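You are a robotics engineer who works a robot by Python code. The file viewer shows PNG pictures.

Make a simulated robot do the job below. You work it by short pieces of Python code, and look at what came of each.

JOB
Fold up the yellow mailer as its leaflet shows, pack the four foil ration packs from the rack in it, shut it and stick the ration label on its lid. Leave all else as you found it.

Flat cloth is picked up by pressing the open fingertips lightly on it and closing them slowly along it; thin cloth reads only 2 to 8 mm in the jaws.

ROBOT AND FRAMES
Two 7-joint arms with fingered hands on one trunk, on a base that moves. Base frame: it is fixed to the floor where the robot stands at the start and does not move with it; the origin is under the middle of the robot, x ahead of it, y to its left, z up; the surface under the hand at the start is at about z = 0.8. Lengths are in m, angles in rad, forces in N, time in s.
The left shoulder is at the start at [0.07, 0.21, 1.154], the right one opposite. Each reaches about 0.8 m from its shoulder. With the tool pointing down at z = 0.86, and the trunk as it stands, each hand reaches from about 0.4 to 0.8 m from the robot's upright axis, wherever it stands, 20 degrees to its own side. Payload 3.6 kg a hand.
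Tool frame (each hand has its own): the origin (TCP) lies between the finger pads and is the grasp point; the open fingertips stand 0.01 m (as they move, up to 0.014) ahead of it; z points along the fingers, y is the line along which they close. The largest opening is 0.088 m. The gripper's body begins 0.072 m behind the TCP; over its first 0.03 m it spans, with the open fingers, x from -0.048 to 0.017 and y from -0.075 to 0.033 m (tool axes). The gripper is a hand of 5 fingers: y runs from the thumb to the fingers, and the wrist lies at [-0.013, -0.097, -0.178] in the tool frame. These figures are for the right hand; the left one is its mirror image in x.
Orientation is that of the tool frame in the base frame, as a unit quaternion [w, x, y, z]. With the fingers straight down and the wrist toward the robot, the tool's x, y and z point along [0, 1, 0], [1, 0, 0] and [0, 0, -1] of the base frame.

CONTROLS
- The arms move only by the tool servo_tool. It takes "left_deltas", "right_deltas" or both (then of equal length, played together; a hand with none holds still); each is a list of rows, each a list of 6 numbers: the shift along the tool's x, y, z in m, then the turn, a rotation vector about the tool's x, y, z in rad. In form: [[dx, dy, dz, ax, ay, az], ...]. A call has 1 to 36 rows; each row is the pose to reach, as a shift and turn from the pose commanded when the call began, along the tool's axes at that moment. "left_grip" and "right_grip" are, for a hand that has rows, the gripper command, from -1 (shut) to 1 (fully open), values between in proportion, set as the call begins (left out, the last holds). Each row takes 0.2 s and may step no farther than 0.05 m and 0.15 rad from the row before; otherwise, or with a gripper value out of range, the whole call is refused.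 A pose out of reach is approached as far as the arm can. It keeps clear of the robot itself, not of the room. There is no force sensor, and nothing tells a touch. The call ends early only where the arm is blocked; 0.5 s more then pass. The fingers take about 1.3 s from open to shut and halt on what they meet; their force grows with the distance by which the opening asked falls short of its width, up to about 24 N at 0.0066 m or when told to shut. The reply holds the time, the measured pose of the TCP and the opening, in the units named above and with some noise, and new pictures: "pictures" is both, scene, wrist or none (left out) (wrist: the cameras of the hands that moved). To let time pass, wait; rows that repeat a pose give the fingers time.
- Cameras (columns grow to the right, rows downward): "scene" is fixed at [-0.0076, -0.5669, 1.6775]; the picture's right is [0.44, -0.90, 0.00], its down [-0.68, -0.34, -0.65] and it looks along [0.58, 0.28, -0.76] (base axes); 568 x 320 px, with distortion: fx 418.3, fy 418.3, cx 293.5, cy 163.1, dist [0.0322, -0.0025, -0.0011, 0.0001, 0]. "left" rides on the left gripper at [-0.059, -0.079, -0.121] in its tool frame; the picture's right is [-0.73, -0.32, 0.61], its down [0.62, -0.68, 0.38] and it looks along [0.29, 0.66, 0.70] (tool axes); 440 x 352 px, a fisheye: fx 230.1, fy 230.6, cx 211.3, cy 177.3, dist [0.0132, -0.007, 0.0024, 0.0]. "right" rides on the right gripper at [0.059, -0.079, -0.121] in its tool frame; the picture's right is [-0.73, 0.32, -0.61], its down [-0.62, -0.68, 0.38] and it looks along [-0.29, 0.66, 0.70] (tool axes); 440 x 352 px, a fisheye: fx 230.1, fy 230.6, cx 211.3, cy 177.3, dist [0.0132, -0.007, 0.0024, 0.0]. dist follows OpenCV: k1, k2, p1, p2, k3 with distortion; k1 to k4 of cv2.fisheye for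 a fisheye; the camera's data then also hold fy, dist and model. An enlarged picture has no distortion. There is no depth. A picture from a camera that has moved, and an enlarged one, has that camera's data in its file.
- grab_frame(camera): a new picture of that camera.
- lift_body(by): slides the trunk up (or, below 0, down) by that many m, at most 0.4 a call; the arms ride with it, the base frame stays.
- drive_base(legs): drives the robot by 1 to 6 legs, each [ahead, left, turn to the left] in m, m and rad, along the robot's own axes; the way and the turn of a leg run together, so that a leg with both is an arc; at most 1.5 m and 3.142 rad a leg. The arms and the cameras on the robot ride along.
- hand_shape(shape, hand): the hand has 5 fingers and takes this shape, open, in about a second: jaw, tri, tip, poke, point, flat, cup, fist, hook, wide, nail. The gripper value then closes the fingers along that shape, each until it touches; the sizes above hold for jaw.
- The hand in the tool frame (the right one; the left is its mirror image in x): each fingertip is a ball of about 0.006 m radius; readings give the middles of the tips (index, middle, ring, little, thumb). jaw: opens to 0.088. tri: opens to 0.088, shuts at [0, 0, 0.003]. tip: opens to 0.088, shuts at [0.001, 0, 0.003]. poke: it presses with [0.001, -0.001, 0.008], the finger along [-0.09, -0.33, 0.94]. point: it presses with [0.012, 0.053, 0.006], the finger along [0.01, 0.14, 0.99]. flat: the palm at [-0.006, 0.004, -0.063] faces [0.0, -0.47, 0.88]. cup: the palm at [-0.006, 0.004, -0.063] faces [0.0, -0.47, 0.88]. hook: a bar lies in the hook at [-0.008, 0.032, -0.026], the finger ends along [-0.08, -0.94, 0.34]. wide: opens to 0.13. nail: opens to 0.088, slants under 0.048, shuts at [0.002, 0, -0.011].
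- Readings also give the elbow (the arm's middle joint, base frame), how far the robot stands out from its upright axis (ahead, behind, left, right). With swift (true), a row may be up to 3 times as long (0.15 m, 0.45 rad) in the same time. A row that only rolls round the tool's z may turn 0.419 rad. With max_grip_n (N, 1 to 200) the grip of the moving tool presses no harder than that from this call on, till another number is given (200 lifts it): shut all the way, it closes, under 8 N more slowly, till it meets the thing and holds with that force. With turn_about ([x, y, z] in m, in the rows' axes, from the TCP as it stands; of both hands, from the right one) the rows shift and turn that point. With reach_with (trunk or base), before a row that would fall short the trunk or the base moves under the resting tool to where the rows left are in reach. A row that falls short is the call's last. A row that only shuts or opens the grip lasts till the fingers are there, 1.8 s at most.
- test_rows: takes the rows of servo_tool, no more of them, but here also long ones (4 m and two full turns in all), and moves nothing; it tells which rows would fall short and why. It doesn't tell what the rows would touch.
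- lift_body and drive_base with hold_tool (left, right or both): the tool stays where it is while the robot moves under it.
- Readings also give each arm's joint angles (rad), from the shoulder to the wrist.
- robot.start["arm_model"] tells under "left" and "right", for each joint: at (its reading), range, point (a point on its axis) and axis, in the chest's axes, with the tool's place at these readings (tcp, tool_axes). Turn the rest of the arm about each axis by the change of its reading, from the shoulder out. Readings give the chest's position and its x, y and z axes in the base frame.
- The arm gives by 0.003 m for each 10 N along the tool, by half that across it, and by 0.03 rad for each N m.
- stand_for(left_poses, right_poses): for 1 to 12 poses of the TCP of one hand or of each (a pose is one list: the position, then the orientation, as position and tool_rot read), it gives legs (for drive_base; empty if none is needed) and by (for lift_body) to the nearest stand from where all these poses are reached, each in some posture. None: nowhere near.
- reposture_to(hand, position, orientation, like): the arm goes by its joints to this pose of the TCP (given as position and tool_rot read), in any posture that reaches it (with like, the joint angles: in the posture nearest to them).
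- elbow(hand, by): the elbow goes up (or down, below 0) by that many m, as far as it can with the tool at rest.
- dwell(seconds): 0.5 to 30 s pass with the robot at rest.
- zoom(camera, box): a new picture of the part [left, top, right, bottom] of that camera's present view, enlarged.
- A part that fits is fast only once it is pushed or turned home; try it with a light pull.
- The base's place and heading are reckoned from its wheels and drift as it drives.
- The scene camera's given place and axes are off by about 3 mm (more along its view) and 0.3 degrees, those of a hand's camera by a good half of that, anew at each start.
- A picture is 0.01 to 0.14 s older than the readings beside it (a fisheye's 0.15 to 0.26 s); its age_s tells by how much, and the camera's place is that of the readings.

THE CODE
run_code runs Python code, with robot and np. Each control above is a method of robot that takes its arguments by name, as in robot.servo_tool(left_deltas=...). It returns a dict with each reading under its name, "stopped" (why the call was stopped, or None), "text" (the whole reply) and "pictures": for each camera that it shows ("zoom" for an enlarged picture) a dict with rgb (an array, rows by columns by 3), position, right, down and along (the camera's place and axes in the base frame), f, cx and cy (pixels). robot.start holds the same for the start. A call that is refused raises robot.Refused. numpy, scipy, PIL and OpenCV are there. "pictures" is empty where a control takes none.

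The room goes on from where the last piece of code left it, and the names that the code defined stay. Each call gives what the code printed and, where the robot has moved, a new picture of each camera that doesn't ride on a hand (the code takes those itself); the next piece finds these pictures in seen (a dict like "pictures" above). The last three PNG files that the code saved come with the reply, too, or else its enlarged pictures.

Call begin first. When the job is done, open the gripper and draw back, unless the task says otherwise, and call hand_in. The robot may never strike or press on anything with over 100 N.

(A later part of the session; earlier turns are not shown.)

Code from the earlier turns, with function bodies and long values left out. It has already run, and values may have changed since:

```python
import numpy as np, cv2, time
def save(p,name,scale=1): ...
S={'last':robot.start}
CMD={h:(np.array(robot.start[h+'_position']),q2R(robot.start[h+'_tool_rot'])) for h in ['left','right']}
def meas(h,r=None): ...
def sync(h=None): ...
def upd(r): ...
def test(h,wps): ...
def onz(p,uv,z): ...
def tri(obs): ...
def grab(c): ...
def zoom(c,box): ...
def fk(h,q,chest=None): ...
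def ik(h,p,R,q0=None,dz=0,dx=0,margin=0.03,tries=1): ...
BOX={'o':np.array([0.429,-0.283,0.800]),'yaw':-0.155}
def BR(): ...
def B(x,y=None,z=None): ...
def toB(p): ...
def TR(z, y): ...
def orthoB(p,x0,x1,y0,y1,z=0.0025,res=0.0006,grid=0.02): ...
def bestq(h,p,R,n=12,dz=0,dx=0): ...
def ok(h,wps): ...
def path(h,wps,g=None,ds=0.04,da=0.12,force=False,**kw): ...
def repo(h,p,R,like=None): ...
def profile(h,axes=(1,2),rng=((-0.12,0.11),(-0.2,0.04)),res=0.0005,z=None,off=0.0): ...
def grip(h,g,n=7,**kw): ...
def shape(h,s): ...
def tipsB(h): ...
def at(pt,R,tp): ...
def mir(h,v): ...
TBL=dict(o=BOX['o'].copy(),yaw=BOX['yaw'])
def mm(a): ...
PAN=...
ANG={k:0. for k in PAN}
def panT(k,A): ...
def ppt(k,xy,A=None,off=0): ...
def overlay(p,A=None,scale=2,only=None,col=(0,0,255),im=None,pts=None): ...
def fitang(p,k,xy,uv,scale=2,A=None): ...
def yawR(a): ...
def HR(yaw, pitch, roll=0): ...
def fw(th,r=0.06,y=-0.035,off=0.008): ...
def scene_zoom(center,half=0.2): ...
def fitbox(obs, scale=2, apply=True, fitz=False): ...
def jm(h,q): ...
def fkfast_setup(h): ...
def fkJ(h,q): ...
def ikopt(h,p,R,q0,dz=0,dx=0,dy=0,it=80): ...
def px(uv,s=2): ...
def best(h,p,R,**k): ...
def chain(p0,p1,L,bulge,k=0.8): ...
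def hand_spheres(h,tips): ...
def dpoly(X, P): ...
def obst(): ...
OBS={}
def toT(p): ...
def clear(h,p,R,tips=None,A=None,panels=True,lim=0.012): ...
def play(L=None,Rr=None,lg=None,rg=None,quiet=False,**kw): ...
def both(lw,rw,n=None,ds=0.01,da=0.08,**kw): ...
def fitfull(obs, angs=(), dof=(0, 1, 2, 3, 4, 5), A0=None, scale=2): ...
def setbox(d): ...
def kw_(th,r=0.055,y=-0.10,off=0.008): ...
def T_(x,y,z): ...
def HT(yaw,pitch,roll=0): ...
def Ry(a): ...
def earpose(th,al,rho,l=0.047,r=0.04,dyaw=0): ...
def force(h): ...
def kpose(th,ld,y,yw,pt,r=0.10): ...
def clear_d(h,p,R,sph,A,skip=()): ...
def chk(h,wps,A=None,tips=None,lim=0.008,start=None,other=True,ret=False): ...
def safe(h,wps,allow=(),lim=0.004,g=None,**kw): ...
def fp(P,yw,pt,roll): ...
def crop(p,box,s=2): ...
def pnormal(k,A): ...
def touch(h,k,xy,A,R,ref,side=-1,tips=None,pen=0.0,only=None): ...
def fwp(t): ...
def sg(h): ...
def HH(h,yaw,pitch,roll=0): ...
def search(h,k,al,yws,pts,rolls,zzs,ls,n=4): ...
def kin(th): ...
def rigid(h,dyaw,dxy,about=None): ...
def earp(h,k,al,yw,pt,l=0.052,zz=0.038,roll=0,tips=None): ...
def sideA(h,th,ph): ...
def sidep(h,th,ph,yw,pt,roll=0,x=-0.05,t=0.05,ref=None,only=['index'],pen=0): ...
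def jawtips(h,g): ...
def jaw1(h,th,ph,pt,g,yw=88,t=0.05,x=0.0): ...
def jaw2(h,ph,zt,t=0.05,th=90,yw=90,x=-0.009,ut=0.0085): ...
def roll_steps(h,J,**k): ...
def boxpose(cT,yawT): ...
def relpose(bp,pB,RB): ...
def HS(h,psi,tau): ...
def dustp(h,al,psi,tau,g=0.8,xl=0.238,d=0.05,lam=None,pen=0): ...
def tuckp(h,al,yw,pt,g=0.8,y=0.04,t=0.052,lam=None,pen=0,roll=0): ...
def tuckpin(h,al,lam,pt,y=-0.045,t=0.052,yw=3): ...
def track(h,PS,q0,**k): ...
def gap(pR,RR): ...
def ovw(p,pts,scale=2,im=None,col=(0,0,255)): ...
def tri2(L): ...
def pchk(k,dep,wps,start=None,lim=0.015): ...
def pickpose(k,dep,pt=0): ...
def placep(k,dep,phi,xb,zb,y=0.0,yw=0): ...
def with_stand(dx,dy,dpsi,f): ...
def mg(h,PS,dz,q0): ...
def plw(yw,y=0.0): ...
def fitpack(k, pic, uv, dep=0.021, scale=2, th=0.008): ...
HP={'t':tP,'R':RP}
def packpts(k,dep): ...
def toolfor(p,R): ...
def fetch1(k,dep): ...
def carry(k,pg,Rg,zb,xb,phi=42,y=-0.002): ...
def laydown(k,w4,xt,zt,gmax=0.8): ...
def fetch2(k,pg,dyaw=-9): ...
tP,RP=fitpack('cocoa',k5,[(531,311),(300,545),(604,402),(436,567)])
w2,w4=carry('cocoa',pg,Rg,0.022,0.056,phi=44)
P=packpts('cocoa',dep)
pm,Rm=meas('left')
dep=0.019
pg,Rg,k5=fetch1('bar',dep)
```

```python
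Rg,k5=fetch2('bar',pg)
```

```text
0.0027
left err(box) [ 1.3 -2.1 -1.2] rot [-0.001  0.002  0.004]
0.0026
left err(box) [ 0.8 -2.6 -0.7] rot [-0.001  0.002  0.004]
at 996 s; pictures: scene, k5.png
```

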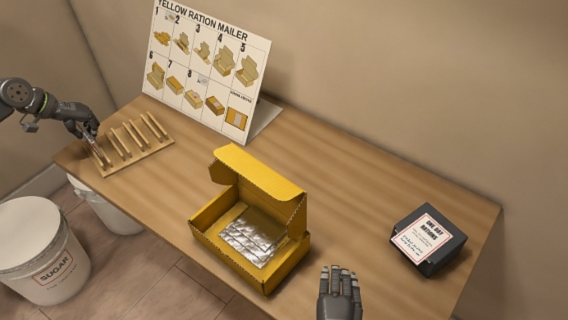

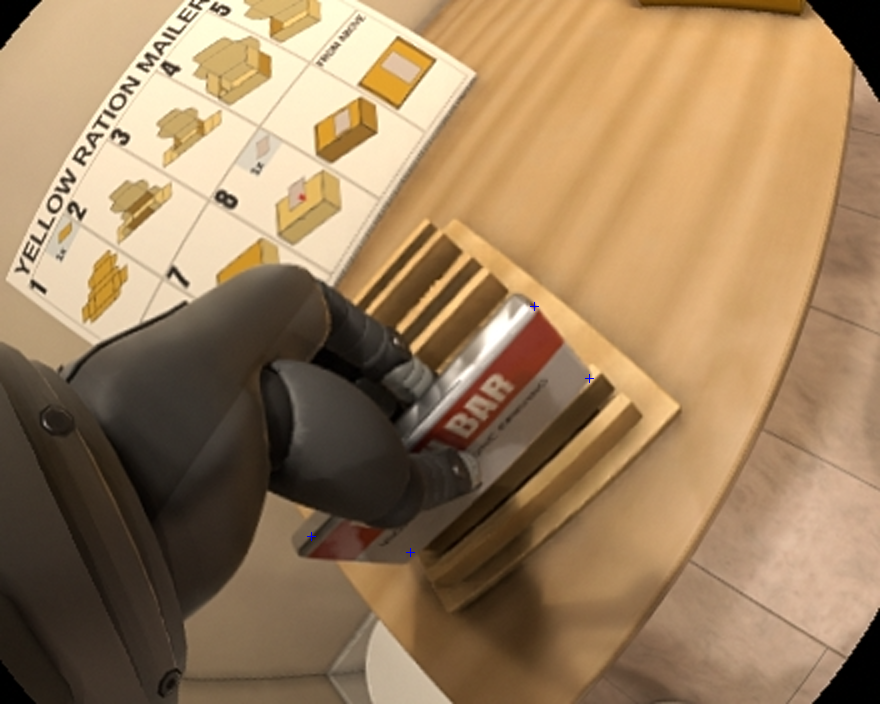

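```python
tP,RP=fitpack('bar',k5,[(525,299),(298,546),(594,381),(410,563)],dep=dep); HP.update(t=tP,R=RP)
w2,w4=carry('bar',pg,Rg,0.031,0.052,phi=42)
safe('left',w2,ds=0.02,quiet=True); print(S['last']['left_opening'],S['last']['left_joint angles'])
k5=grab('left'); P=packpts('bar',dep); pm,Rm=meas('left'); save(ovw(k5,(P@Rm.T+pm)[[0,8,63,71]],2,im=overlay(k5),col=(255,0,0)),'k5')
print(toB(w4[-1][0]+w4[-1][1]@jawtips('left',0.1)[4]))
```

```text
t [ 2.1 -2.3  0. ] rot [ -0.3   2.5 -12.7] [-2.  0.  4. -6. -4. -1. -0.  1. -7.  1.  0.]
pack clear
chk left F:wrist11@7.0
every row is in reach
chk left clear
0.0009 [0.222, 0.112, -0.871, 1.969, -0.445, -0.97, 0.578]
[0.0063 0.0019 0.0392]
at 1002 s; pictures: scene, k5.png
```

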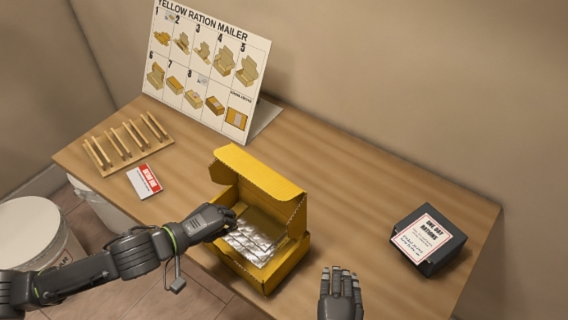

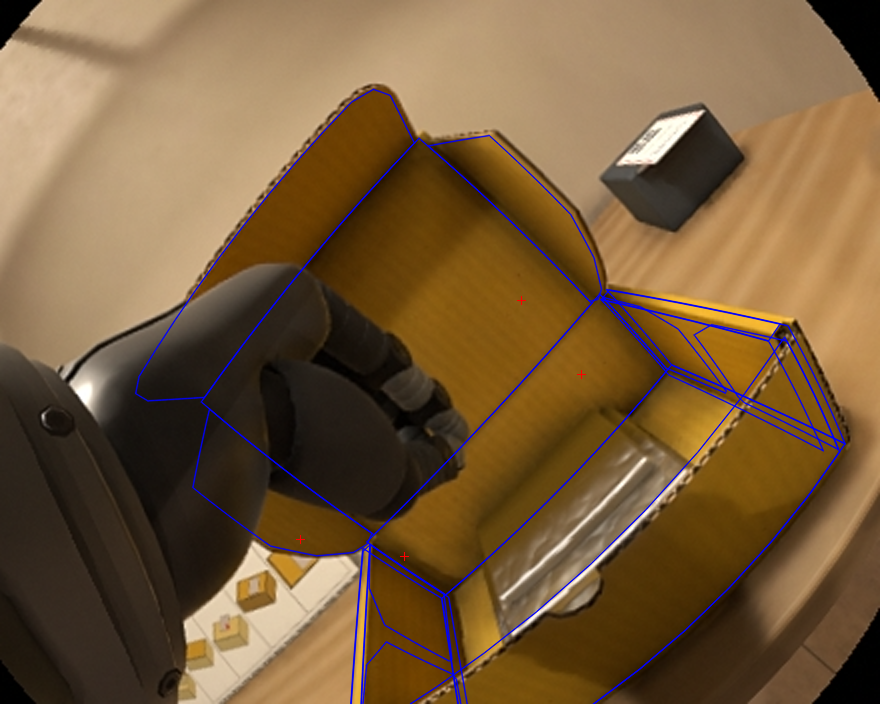

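```python
save(zoom('scene',[70,110,210,215]),'z',2)
grip('left',-0.1,n=4,quiet=True)
safe('left',[(B(-0.09,0.12,0.16),HT(-18,25)),(T_(-0.10,0.40,0.14),HT(-8,12))],ds=0.03,quiet=True)
k1=grab('left'); save(k1,'k1',3)
```

```text
chk left clear
at 1008 s; pictures: scene, z.png, k1.png
```

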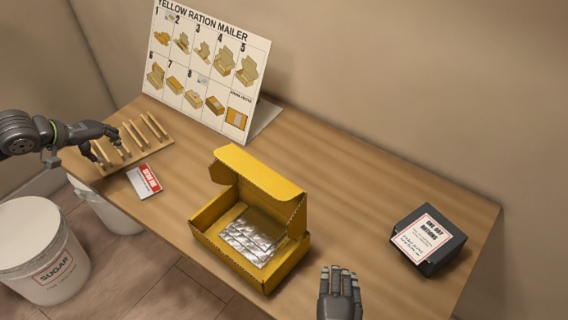

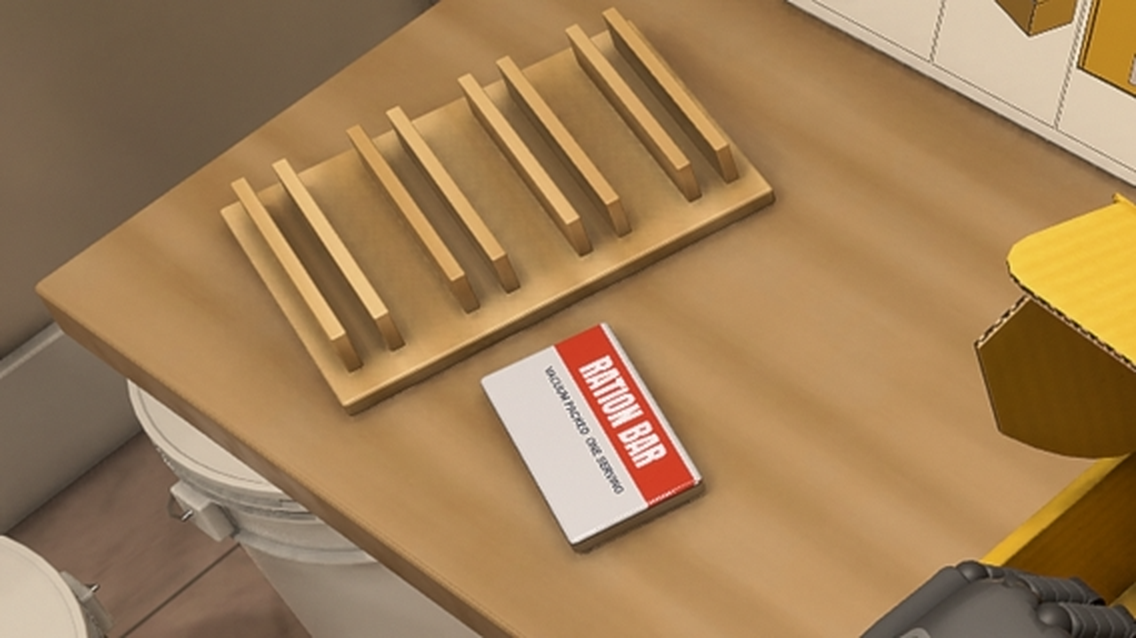

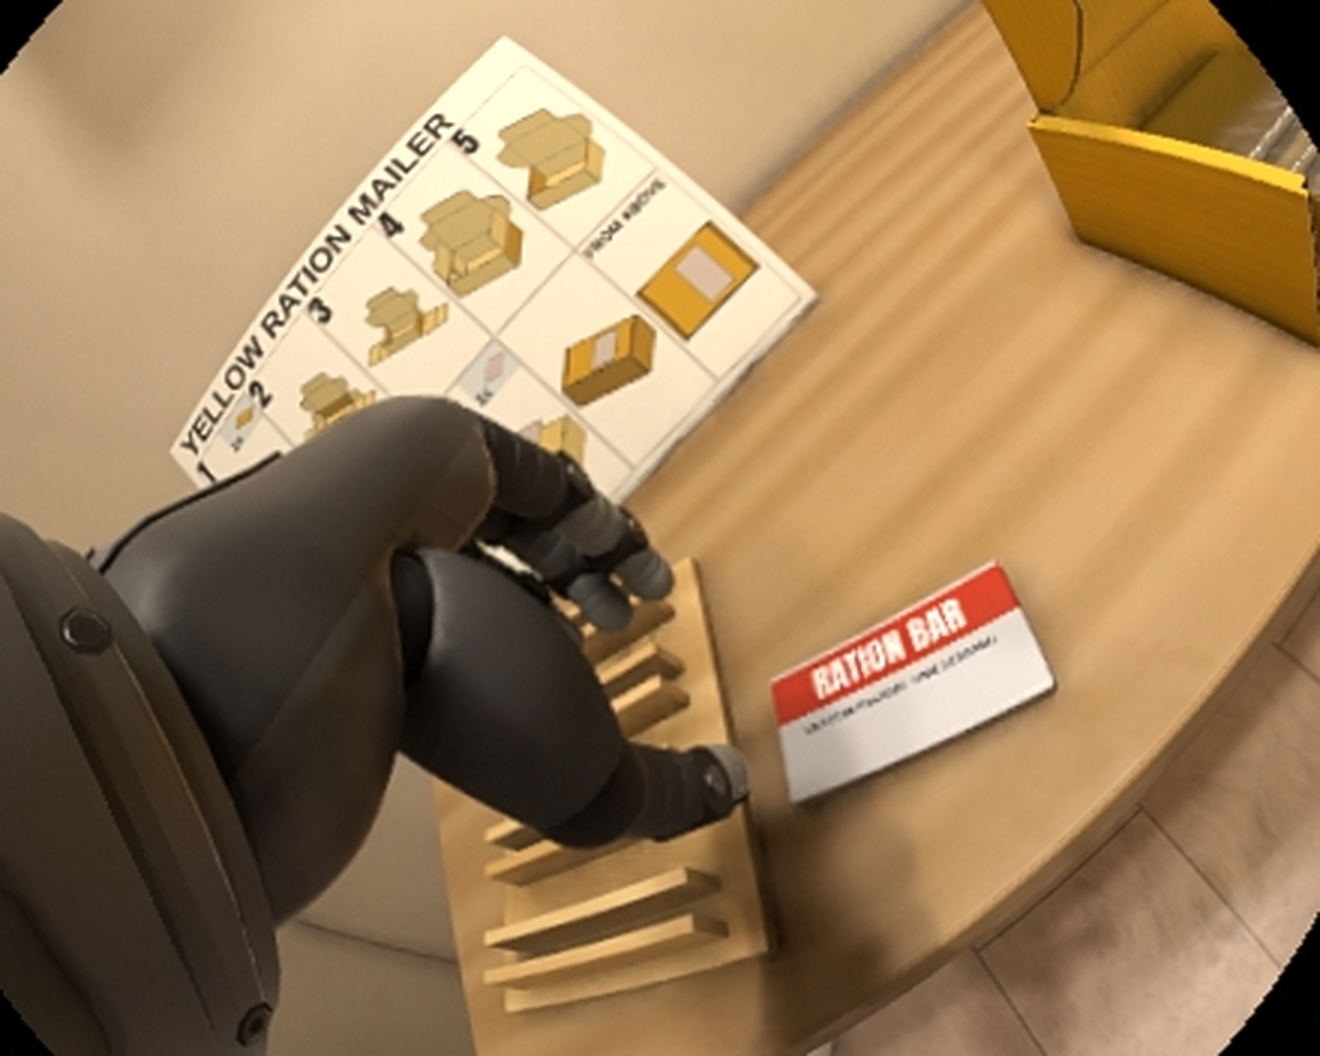

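```python
C1=[(997,561),(1055,683),(795,801),(771,681)]
X=[onz(k1,px(u,3),0.81)[0] for u in C1]; print([toT(x).round(4) for x in X])
c=np.mean(X,0); v=toT(X[3])+toT(X[2])-toT(X[0])-toT(X[1]); yb=np.degrees(np.arctan2(-v[0],v[1])); print(toT(c),yb,np.linalg.norm(X[0]-X[1]),np.linalg.norm(X[2]-X[3]),np.linalg.norm(X[0]-X[3]))
grip('left',1,n=3,quiet=True)
safe('left',[(c+[0,0,0.055],HT(yb,0))],ds=0.02,quiet=True); force('left')
k2=grab('left'); save(ovw(k2,np.array(X),3),'k2'); save(zoom('scene',[100,140,190,210]),'z',2)
```

```text
[array([-0.0538,  0.3089,  0.01  ]), array([-0.1077,  0.3278,  0.01  ]), array([-0.0717,  0.4284,  0.01  ]), array([-0.0177,  0.4103,  0.01  ])]
[-0.0627  0.3688  0.01  ] -19.644370733437135 0.057084432532361555 0.05698830957931776 0.10761720157496875
chk left clear
left err(box) [-0.6 -1.1 -1.8] rot [-0.    -0.    -0.001]
at 1017 s; pictures: scene, k2.png, z.png
```

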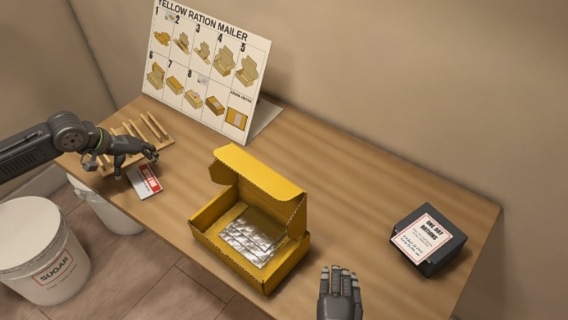

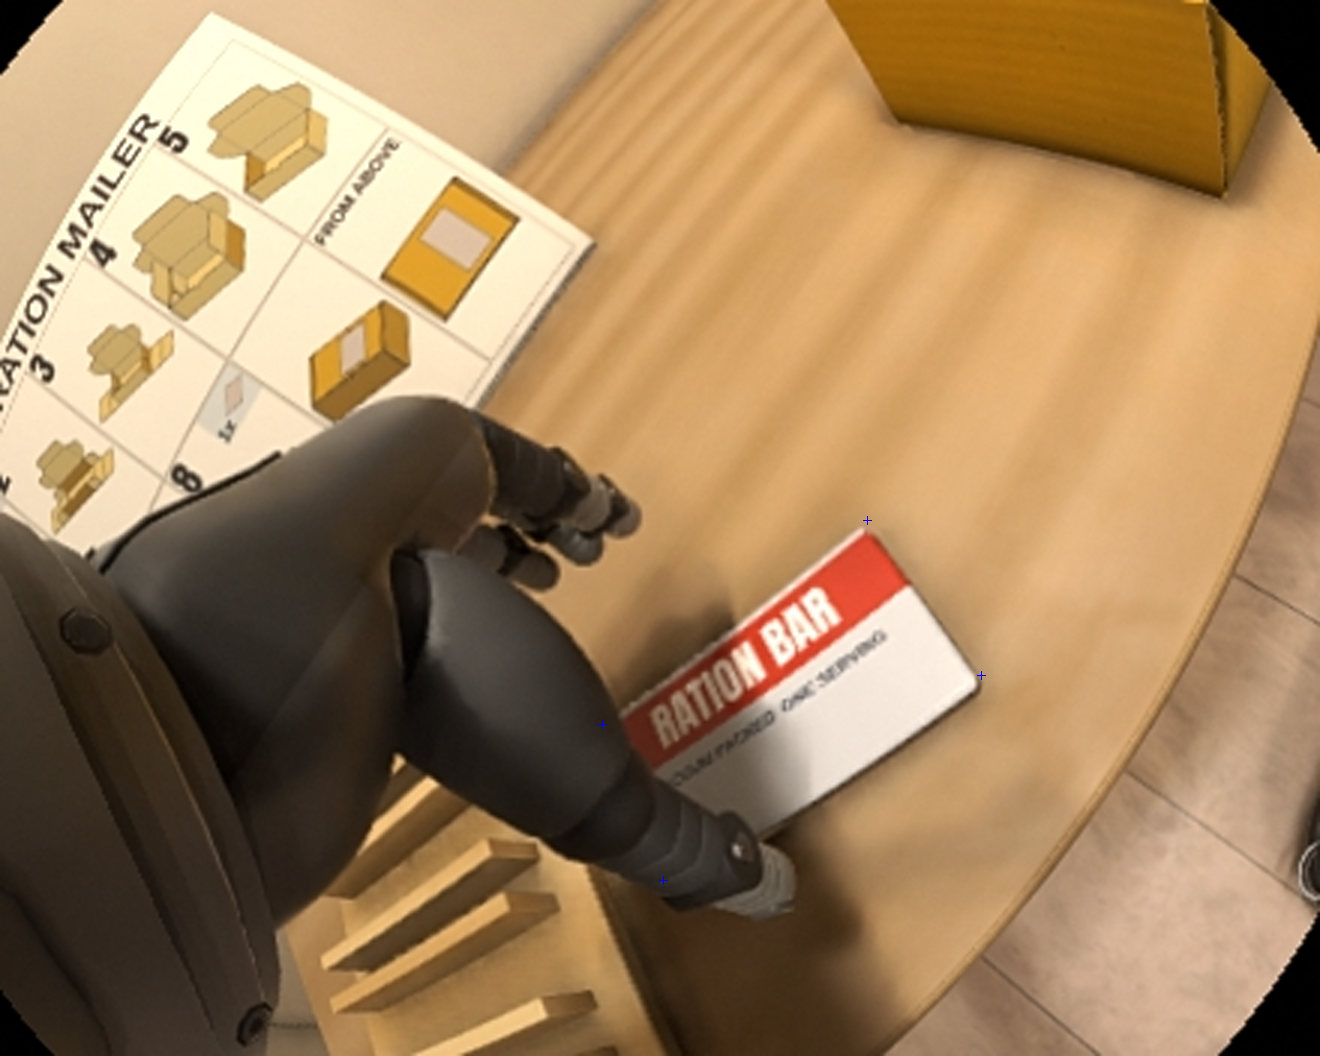

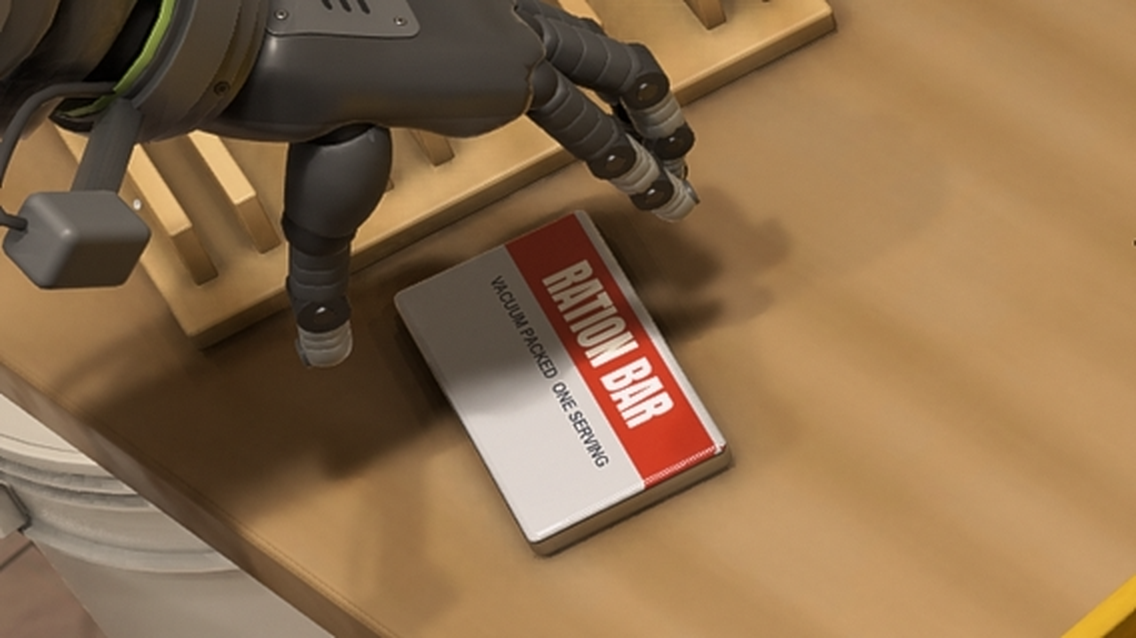

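```python
X2=[onz(k2,px(u,3),0.81)[0] for u in [(866,526),(980,683)]]; dd=((X2[0]-X[0])+(X2[1]-X[1]))/2; print(dd)
cg=c+dd*0.7; cg[2]=0.8
Rg=HT(yb,0)
path('left',[(cg+[0,0,0.025],Rg),(cg+[0,0,0.0112],Rg)],ds=0.008,quiet=True); force('left'); print(toT(meas('left')[0]))
grip('left',-1,n=7,quiet=True,max_grip_n=12); print(S['last']['left_opening'],tipsB('left')); force('left')
path('left',[(cg+[0,0,0.035],Rg)],ds=0.006,quiet=True); upd(robot.dwell(seconds=1)); print(S['last']['left_opening'],S['last']['left_fingertips'])
k2=grab('left'); save(k2,'k2',2); save(zoom('scene',[100,140,190,210]),'z',2)
```

```text
[-0.0006  0.0018  0.    ]
left err(box) [-1.4 -2.4 -2. ] rot [-0.    -0.003 -0.001]
[-0.0649  0.3678  0.0092]
0.0602 [[-0.0112  0.3219  0.004 ]
 [-0.0099  0.336   0.0059]
 [-0.0055  0.3494  0.0092]
 [-0.0019  0.3619  0.0203]
 [-0.0768  0.3456  0.0052]]
left err(box) [-1.3 -2.8 -2. ] rot [ 0.003 -0.003 -0.001]
0.0584 [[-0.0053, 0.0394, 0.0053], [0.0086, 0.0368, 0.0034], [0.0227, 0.0374, 0.0002], [0.0358, 0.0375, -0.0109], [-0.0003, -0.0296, 0.002]]
at 1025 s; pictures: scene, k2.png, z.png
```

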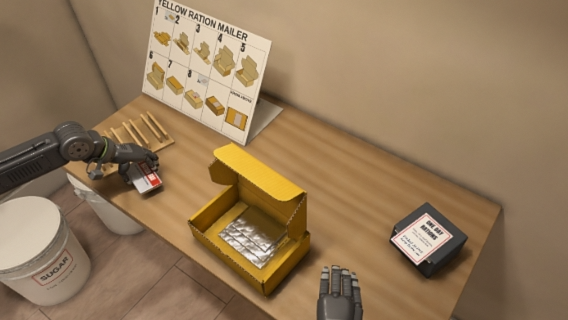

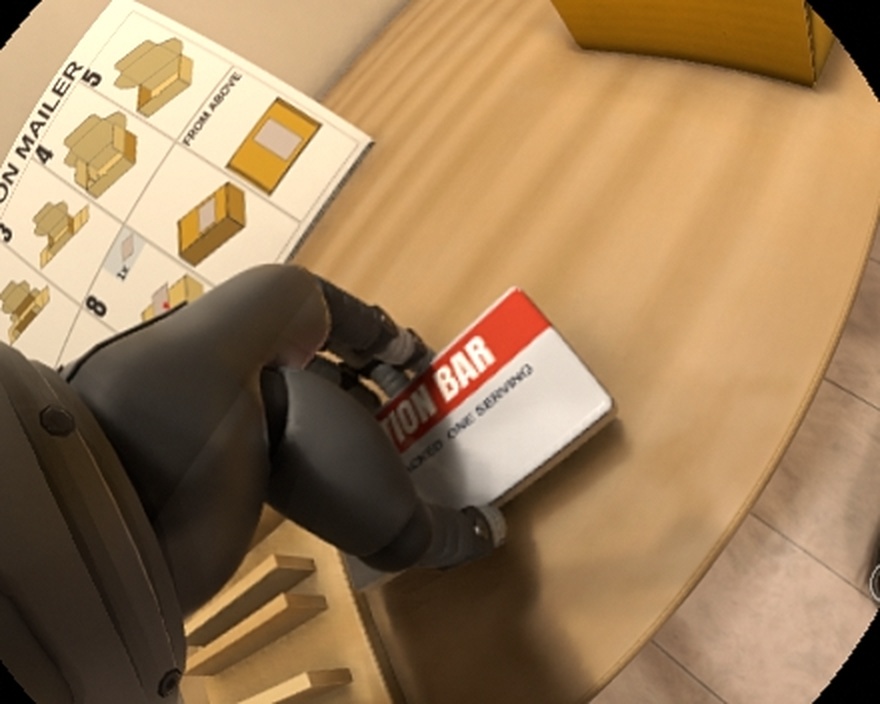

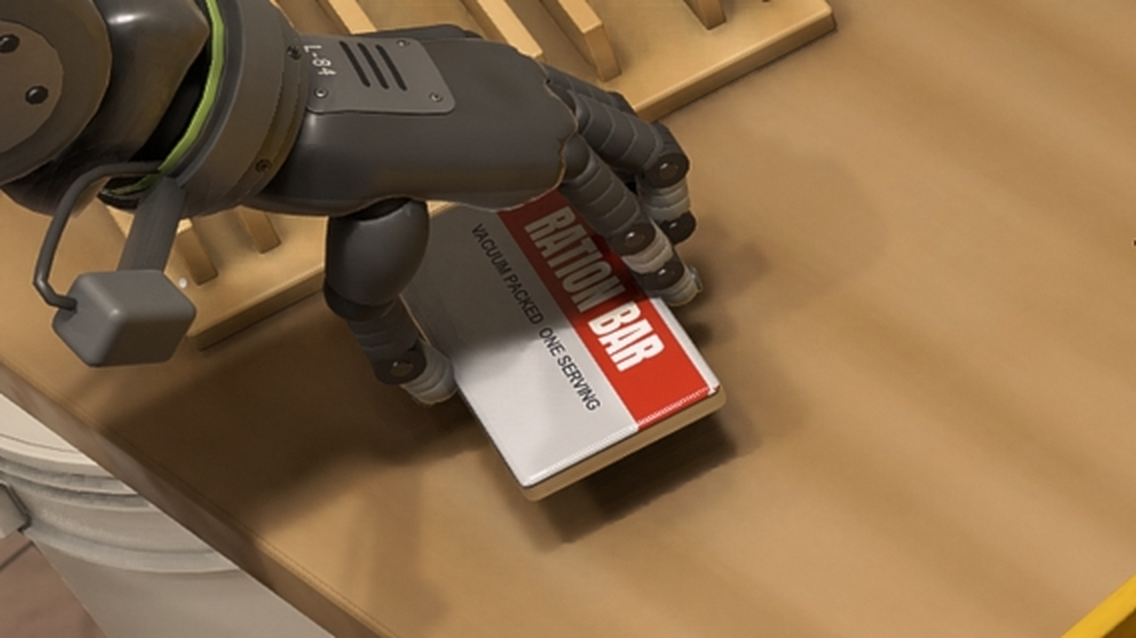

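```python
packpts_old=packpts
def packpts(k,dep):
    X,Y=np.meshgrid(np.linspace(-0.053,0.053,7),np.linspace(-0.025,0.033,5)); return np.c_[X.ravel(),Y.ravel(),np.full(X.size,0.004)]
print(toB(CMD['left'][0]),np.degrees(BOX['yaw']-TBL['yaw']))
Rp=HR(-14,0)
w2=[(B(-0.045,0.24,0.04),Rp),(B(-0.05,0.22,0.11),HR(-14,4)),(B(-0.05,0.0,0.105),HR(-14,4))]
w4=[(B(-0.02,0.0,0.09),HR(-12,2)),(B(0.018,0.0,0.055),HR(-10,0)),(B(0.018,0.0,0.037),HR(-10,0))]
pchk('bar',0,w2+w4); chk('left',w2+w4,lim=0.015); print(test('left',w2+w4).split('\n')[0])
for dz in (0,0.075): print([round(float(best('left',p,R,dz=dz)[2]),2) for p,R in w2+w4])
```

```text
[-0.0464  0.3404  0.035 ] -3.900000000000001
pack F:12@3.5 K:10@6.0
chk left F:thumb14@3.4 K:middle2@6.0 lid:middle2@5.0 dL:ring6@2.5
every row is in reach
[0.69, 0.58, 0.3, 0.34, 0.41, 0.43]
[0.81, 0.69, 0.34, 0.4, 0.5, 0.5]
at 1025 s; pictures: scene
```

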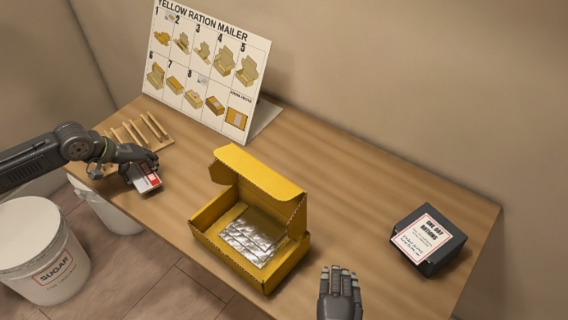

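```python
w2=[(B(-0.048,0.24,0.04),Rp),(B(-0.058,0.21,0.11),HR(-14,4)),(B(-0.058,0.04,0.108),HR(-14,4)),(B(-0.03,0.0,0.105),HR(-12,3))]
w4=[(B(-0.005,0.0,0.085),HR(-10,2)),(B(0.007,0.0,0.055),HR(-6,0)),(B(0.007,0.0,0.039),HR(-6,0))]
pchk('bar',0,w2+w4); chk('left',w2+w4,lim=0.015); print(test('left',w2+w4).split('\n')[0])
for wp in w2:
    path('left',[wp],ds=0.012,da=0.04,quiet=True); print(S['last']['left_opening'])
    if S['last']['left_opening']<0.05: break
k2=grab('left'); save(overlay(k2),'k2')
```

```text
pack clear
chk left K:middle13@7.0 lid:middle13@6.0 dL:ring14@2.6
every row is in reach
0.0571
0.0569
0.0574
0.0569
at 1035 s; pictures: scene, k2.png
```

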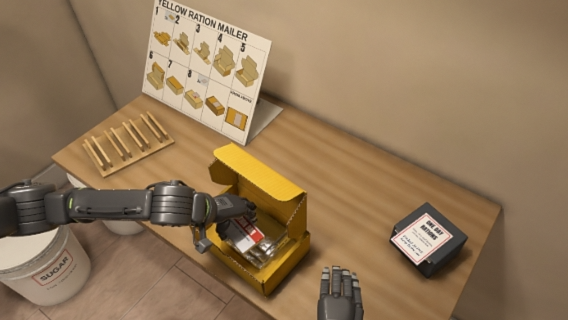

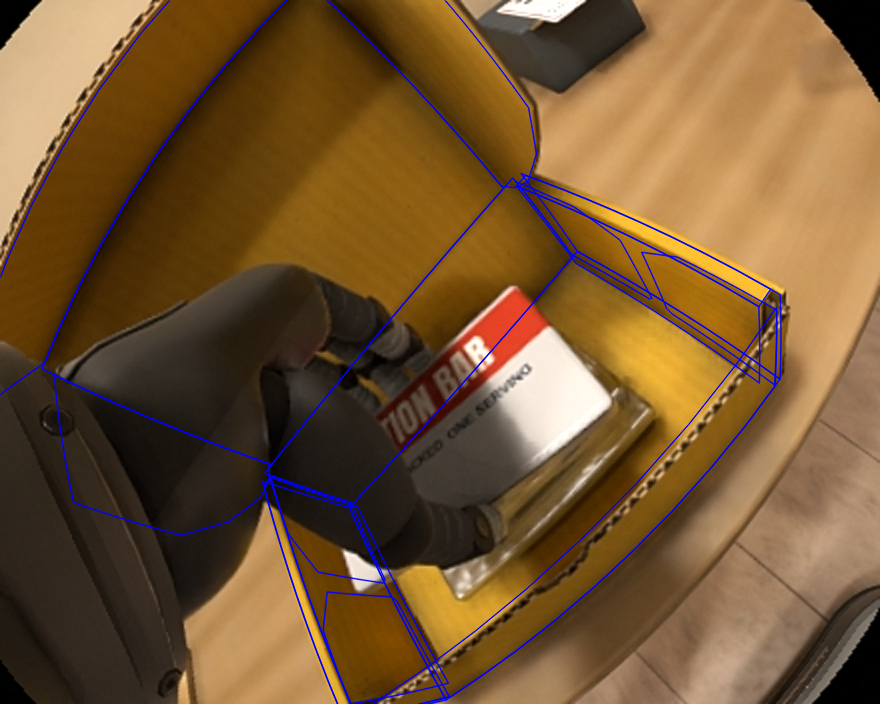

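```python
path('left',w4,ds=0.007,quiet=True); force('left'); print(toB(meas('left')[0]))
path('left',[(B(0.007,0.0,0.036),HR(-6,0))],ds=0.007,quiet=True); force('left'); print(toB(meas('left')[0]))
grip('left',0.7,n=5,quiet=True); print(S['last']['left_opening'])
w6=[(B(0.005,0.0,0.06),HR(-6,0)),(B(-0.02,0.0,0.10),HR(-12,6)),(B(-0.075,0.03,0.135),HR(-18,20))]
safe('left',w6,ds=0.012,quiet=True,lim=0.003)
save(scene_zoom(B(0,0,0.06),0.2),'z2',2); k2=grab('left'); save(overlay(k2),'k2')
```

```text
left err(box) [ 0.5 -0.5  2.7] rot [ 0.001 -0.008  0.004]
[ 0.0075 -0.0005  0.0417]
left err(box) [ 1.4 -1.4  6. ] rot [-0.003 -0.016  0.004]
[ 0.0084 -0.0014  0.042 ]
0.0785
chk left K:middle6@0.2
at 1045 s; pictures: scene, z2.png, k2.png
```

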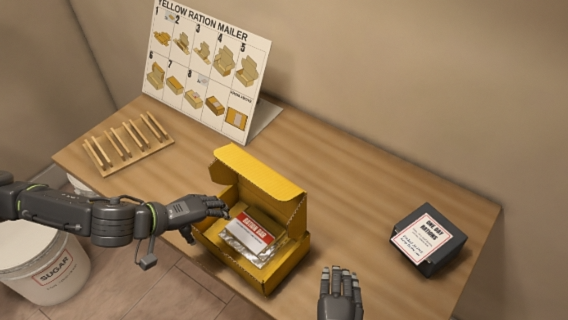

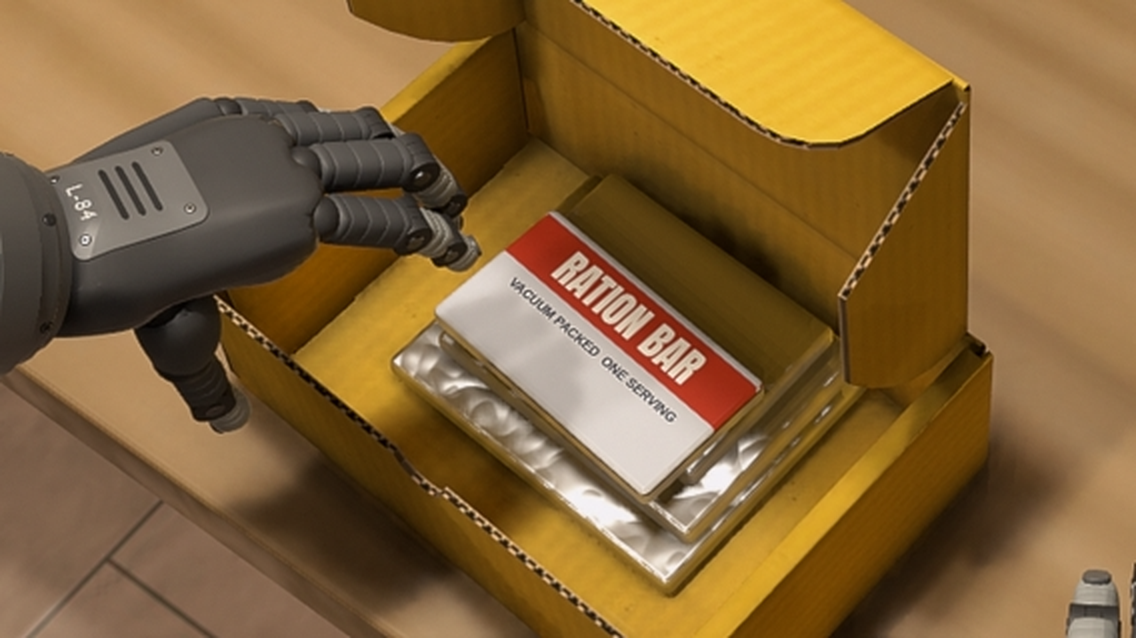

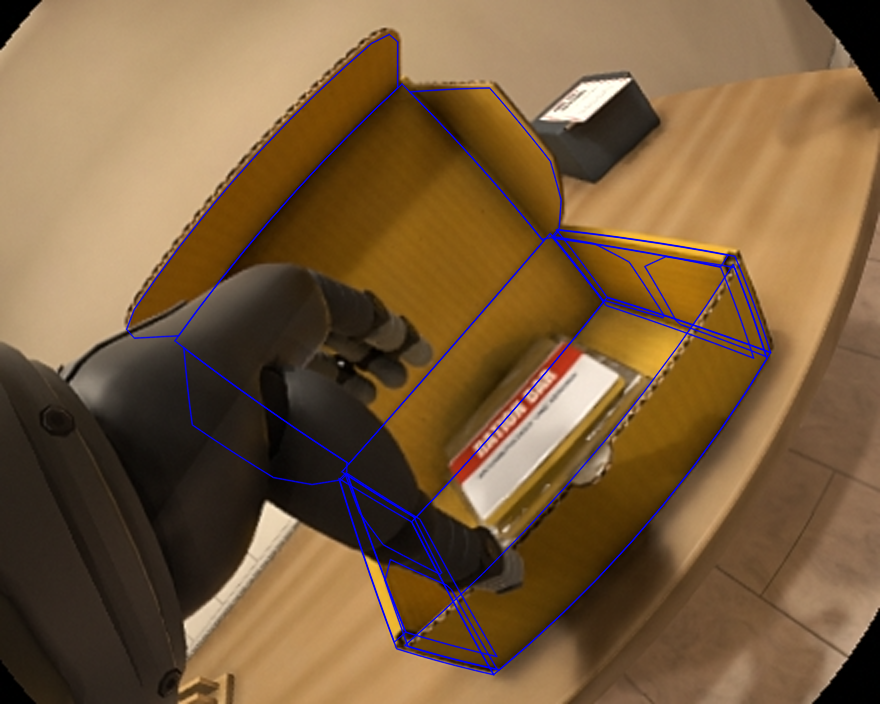

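```python
def lidp(lam,al,s,yw,pt,g,y=-0.005,pen=0.0):
    h='right'; tp=jawtips(h,g); A={**ANG,'lid':lam,'tuck':al}; R=HR(yw,pt); sph=hand_spheres(h,tp)
    n=-BR()@panT('lid',A)[:3,2]; p=at(ppt('lid',[0.293-s,y],A,-0.008),R,tp[1])
    fi=np.isin(sph[2],['index','middle','ring','little']); Pl=B(ppt('lid',PAN['lid'][2],A))
    d=0.035
    while d>-0.005:
        W=sph[0][fi]@R.T+p+n*d
        if (dpoly(W,Pl)-sph[1][fi]-0.0015).min()<0: break
        d-=0.0005
    return p+n*(d-pen),R
L1=[(2.5,0.012,25),(12,0.012,23),(22,0.013,20),(32,0.014,15),(42,0.016,9),(51,0.018,4),(59,0.022,2)]
tp=jawtips('right',1)
for yw in (15,):
    P1=[lidp(l,68.5,s,yw,pt,1) for l,s,pt in L1]
    for (l,s,pt),(p,R) in zip(L1,P1):
        print(l,toB(p).round(3),toB(p+R@tp[1]).round(3),toB(p+R@tp[4]).round(3),clear('right',p,R,tips=tp,A={'lid':l}),[round(float(best('right',p,R,dz=dz)[2]),2) for dz in (0.06,0.12)])
print(S['last']['chest position'],S['last']['right_joint angles'])
```

```text
2.5 [ 0.048 -0.008  0.19 ] [ 0.095 -0.005  0.208] [ 0.004 -0.02   0.168] lid:index0 tuck:index0 [0.27, 0.4]
12 [ 0.022 -0.009  0.192] [ 0.069 -0.005  0.209] [-0.023 -0.02   0.171] lid:index0 tuck:index0 [0.19, 0.33]
22 [-0.005 -0.009  0.189] [ 0.044 -0.005  0.203] [-0.05  -0.021  0.171] lid:index0 tuck:index0 [0.12, 0.25]
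32 [-0.027 -0.009  0.184] [ 0.023 -0.005  0.194] [-0.074 -0.021  0.17 ] lid:index0 tuck:index3 [0.12, 0.17]
42 [-0.047 -0.009  0.176] [ 0.003 -0.005  0.181] [-0.095 -0.022  0.167] lid:index0 tuck:index5 [0.16, 0.15]
51 [-0.062 -0.009  0.166] [-0.011 -0.005  0.166] [-0.11  -0.022  0.161] lid:index0 tuck:index8 [0.18, 0.18]
59 [-0.071 -0.009  0.151] [-0.02  -0.005  0.15 ] [-0.119 -0.022  0.148] lid:index0 tuck:index11 [0.19, 0.19]
[-0.137, -0.1528, 1.2229] [-1.148, 1.052, 0.827, 2.335, -1.41, 0.133, 2.562]
at 1045 s; pictures: none, as the robot has not moved
```

```python
safe('left',[(B(-0.09,0.2,0.12),HH('left',50,20)),(B(-0.04,0.27,0.06),HH('left',70,30))],ds=0.03,quiet=True)
r=upd(robot.lift_body(by=0.12)); sync(); print(r['stopped'],r['chest position'])
pf2=B(-0.01,-0.28,0.30); Rf=HR(20,30)
q=ikopt('right',pf2,Rf,[0.6,1.2,-1.1,2.0,-0.2,-0.8,1.6]); print(q[0].round(2),q[2],toB(meas('right')[0]))
repo('right',pf2,Rf,like=q[0])
shape('right','wide'); WG=[];WT=[]
for g in (1,0.6,0.3,0.0,-0.3,-0.6):
    grip('right',g,n=5,quiet=True,max_grip_n=20); WG.append(g); WT.append(np.array(S['last']['right_fingertips'])); print(g,S['last']['right_opening'],WT[-1][[0,1,4]].ravel())
WG=np.array(WG[::-1]); WT=np.array(WT[::-1])
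def widetips(g): return np.array([[np.interp(g,WG,WT[:,i,j]) for j in range(3)] for i in range(5)])
save(overlay(grab('left')),'left')
```

```text
chk left clear
None [-0.136, -0.1526, 1.3412]
[ 0.57  1.66 -1.13  2.21 -0.39 -0.44  1.88] 0.3072560932687747 [-0.0755 -0.2711  0.349 ]
right None [-0.0092 -0.2793  0.3007] [0.456, 1.672, -1.03, 2.215, -0.422, -0.447, 1.92]
1 0.1295 [ 0.005   0.0699 -0.0113 -0.009   0.0703 -0.0103  0.0004 -0.0706 -0.0132]
0.6 0.1028 [ 0.0055  0.0572 -0.0022 -0.0092  0.0572 -0.0014 -0.0011 -0.0584 -0.0026]
0.3 0.0832 [ 0.0054  0.0485  0.002  -0.009   0.0479  0.0037 -0.0009 -0.0486  0.0018]
0.0 0.0638 [ 0.0049  0.0381  0.0034 -0.0091  0.0376  0.0035 -0.0001 -0.0388  0.0015]
-0.3 0.045 [ 0.0047  0.0283  0.0028 -0.0083  0.0285  0.0035  0.0004 -0.0291  0.0015]
-0.6 0.0273 [ 0.0051  0.0195  0.0027 -0.01    0.0189  0.0032  0.0002 -0.02    0.0026]
at 1065 s; pictures: scene, left.png
```

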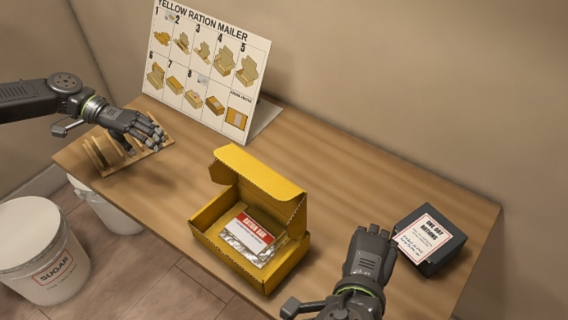

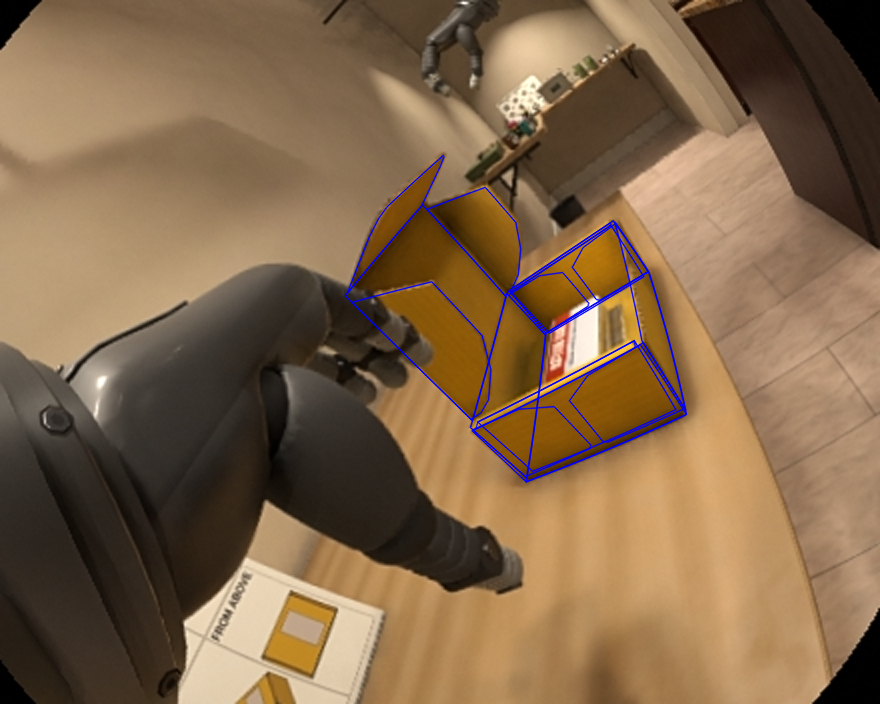

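```python
OBS['rack']=np.array([T_(-0.116,0.4677,0.03),T_(-0.075,0.61,0.03),T_(0.135,0.55,0.03),T_(0.094,0.408,0.03)])
def lidp(lam,al,s,yw,pt,g,y=-0.005,pen=0.0):
    h='right'; tp=widetips(g); A={**ANG,'lid':lam,'tuck':al}; R=HR(yw,pt); sph=hand_spheres(h,tp)
    n=-BR()@panT('lid',A)[:3,2]; p=at(ppt('lid',[0.293-s,y],A,-0.008),R,tp[1])
    fi=np.isin(sph[2],['index','middle','ring','little']); Pl=B(ppt('lid',PAN['lid'][2],A))
    d=0.035
    while d>-0.005:
        W=sph[0][fi]@R.T+p+n*d
        if (dpoly(W,Pl)-sph[1][fi]-0.0015).min()<0: break
        d-=0.0005
    return p+n*(d-pen),R
L1=[(2.5,0.014,22,.35),(12,0.014,21,.35),(22,0.015,18,.35),(32,0.016,14,.35),(42,0.018,9,.5),(51,0.022,4,.5),(59,0.028,1,.5)]
YW=18
P1=[lidp(l,68.5,s,YW,pt,g,y=0.0) for l,s,pt,g in L1]
for (l,s,pt,g),(p,R) in zip(L1,P1):
    tp=widetips(g); print(l,toB(p).round(3),toB(p+R@tp[1]).round(3),toB(p+R@tp[4]).round(3),clear('right',p,R,tips=tp,A={'lid':l},lim=0.015),round(float(best('right',p,R)[2]),2))
p0,R0=P1[0]; b0=toB(p0)
grip('right',0.35,n=5,quiet=True)
w=[(B(0.0,-0.12,0.28),HR(YW,26)),(B(b0[0]+0.0,b0[1],b0[2]+0.075),R0),(B(b0[0]+0.008,b0[1],b0[2]+0.02),R0),(B(b0[0]+0.006,b0[1],b0[2]),R0)]
chk('right',w,lim=0.015); print(test('right',w+P1).split('\n')[0])
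```

```text
2.5 [ 0.047 -0.006  0.19 ] [ 0.094 -0.     0.206] [ 0.003 -0.021  0.17 ] lid:index0 tuck:index0 0.42
12 [ 0.021 -0.006  0.191] [0.069 0.    0.206] [-0.023 -0.021  0.172] lid:index0 tuck:index0 0.35
22 [-0.005 -0.006  0.188] [0.044 0.    0.201] [-0.049 -0.022  0.172] lid:index0 tuck:index0 0.28
32 [-0.026 -0.006  0.183] [0.023 0.    0.192] [-0.072 -0.022  0.17 ] lid:index0 tuck:index3 0.22
42 [-0.049 -0.008  0.171] [0.004 0.    0.179] [-0.101 -0.026  0.163] lid:index0 tuck:index6 0.19
51 [-0.062 -0.008  0.16 ] [-0.008 -0.     0.163] [-0.114 -0.026  0.157] lid:index0 tuck:index10 0.21
59 [-0.069 -0.008  0.146] [-0.015 -0.     0.147] [-0.121 -0.026  0.146] lid:index0 0.24
chk right lid:index2@4.0 tuck:thumb-5@4.0
every row is in reach
at 1073 s; pictures: scene
```

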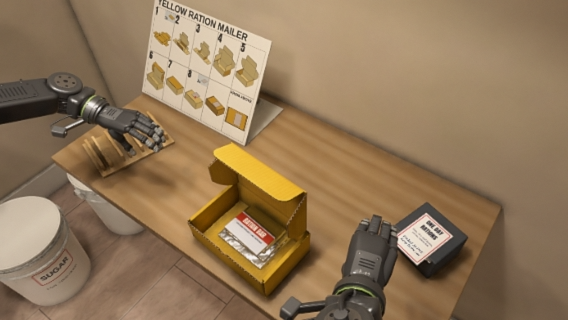

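```python
for g,s,pt in [(0.35,0.010,22),(0.5,0.012,20),(0.5,0.008,22),(0.5,0.012,15)]:
    p0,R0=lidp(2.5,68.5,s,YW,pt,g,y=0.0); b0=toB(p0)
    w=[(B(0.0,-0.12,0.29),HR(YW,26)),(B(b0[0]-0.012,b0[1],b0[2]+0.085),R0),(B(b0[0]-0.004,b0[1],b0[2]+0.025),R0),(B(b0[0]+0.001,b0[1],b0[2]+0.002),R0)]
    print(g,s,pt,b0.round(3),round(float(best('right',*w[1])[2]),2),end=' '); chk('right',w,tips=widetips(g),lim=0.015); 
    C,r,nm=hand_spheres('right',widetips(g)); W=C@w[-1][1].T+w[-1][0]; d=dpoly(W,B(ppt('tuck',PAN['tuck'][2],ANG)))-r-0.0015; print('   thumb',d[nm=='thumb'].min().round(4),'palm',d[nm=='palm'].min().round(4))
```

```text
0.35 0.01 22 [ 0.045 -0.006  0.194] 0.25 chk right lid:index2@4.0 tuck:index2@4.0
   thumb 0.0032 palm 0.0125
0.5 0.012 20 [ 0.042 -0.007  0.19 ] 0.26 chk right lid:index2@4.0 tuck:index2@4.0
   thumb 0.0036 palm 0.0093
0.5 0.008 22 [ 0.041 -0.007  0.192] 0.24 chk right lid:index1@4.0 tuck:index1@4.0
   thumb 0.0069 palm 0.0101
0.5 0.012 15 [ 0.039 -0.007  0.194] 0.3 chk right lid:index2@4.0 tuck:index2@4.0
   thumb 0.0046 palm 0.0164
at 1073 s; pictures: none, as the robot has not moved
```

```python
L1=[(2.5,0.010,20,.35),(12,0.011,19,.35),(22,0.013,17,.35),(32,0.015,14,.35),(42,0.018,9,.5),(51,0.022,4,.5),(59,0.028,1,.5)]
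P1=[lidp(l,68.5,s,YW,pt,g,y=0.0) for l,s,pt,g in L1]
p0,R0=P1[0]; b0=toB(p0)
w=[(B(0.0,-0.12,0.29),HR(YW,26)),(B(b0[0]-0.012,b0[1],b0[2]+0.085),R0),(B(b0[0]-0.004,b0[1],b0[2]+0.025),R0),(B(b0[0]+0.002,b0[1],b0[2]+0.002),R0)]
print(test('right',w+P1).split('\n')[0])
safe('right',w[:2],ds=0.03,quiet=True); force('right')
path('right',w[2:],ds=0.01,quiet=True); force('right')
save(overlay(grab('left')),'left0')
path('right',P1[:4],ds=0.005,da=0.04,quiet=True); force('right')
A={'lid':32,'dL':87,'dR':87}
pl=grab('left'); pr=grab('right'); save(overlay(pl,A),'left'); save(overlay(pr,A),'right')
```

```text
every row is in reach
chk right clear
right err(box) [-1.3  0.3  0.6] rot [-0.004  0.001 -0.003]
right err(box) [0.3 0.3 0.6] rot [-0.001 -0.001 -0.001]
right err(box) [1.5 0.  2. ] rot [ 0.004 -0.011 -0.004]
at 1086 s; pictures: scene, left0.png, left.png, right.png
```

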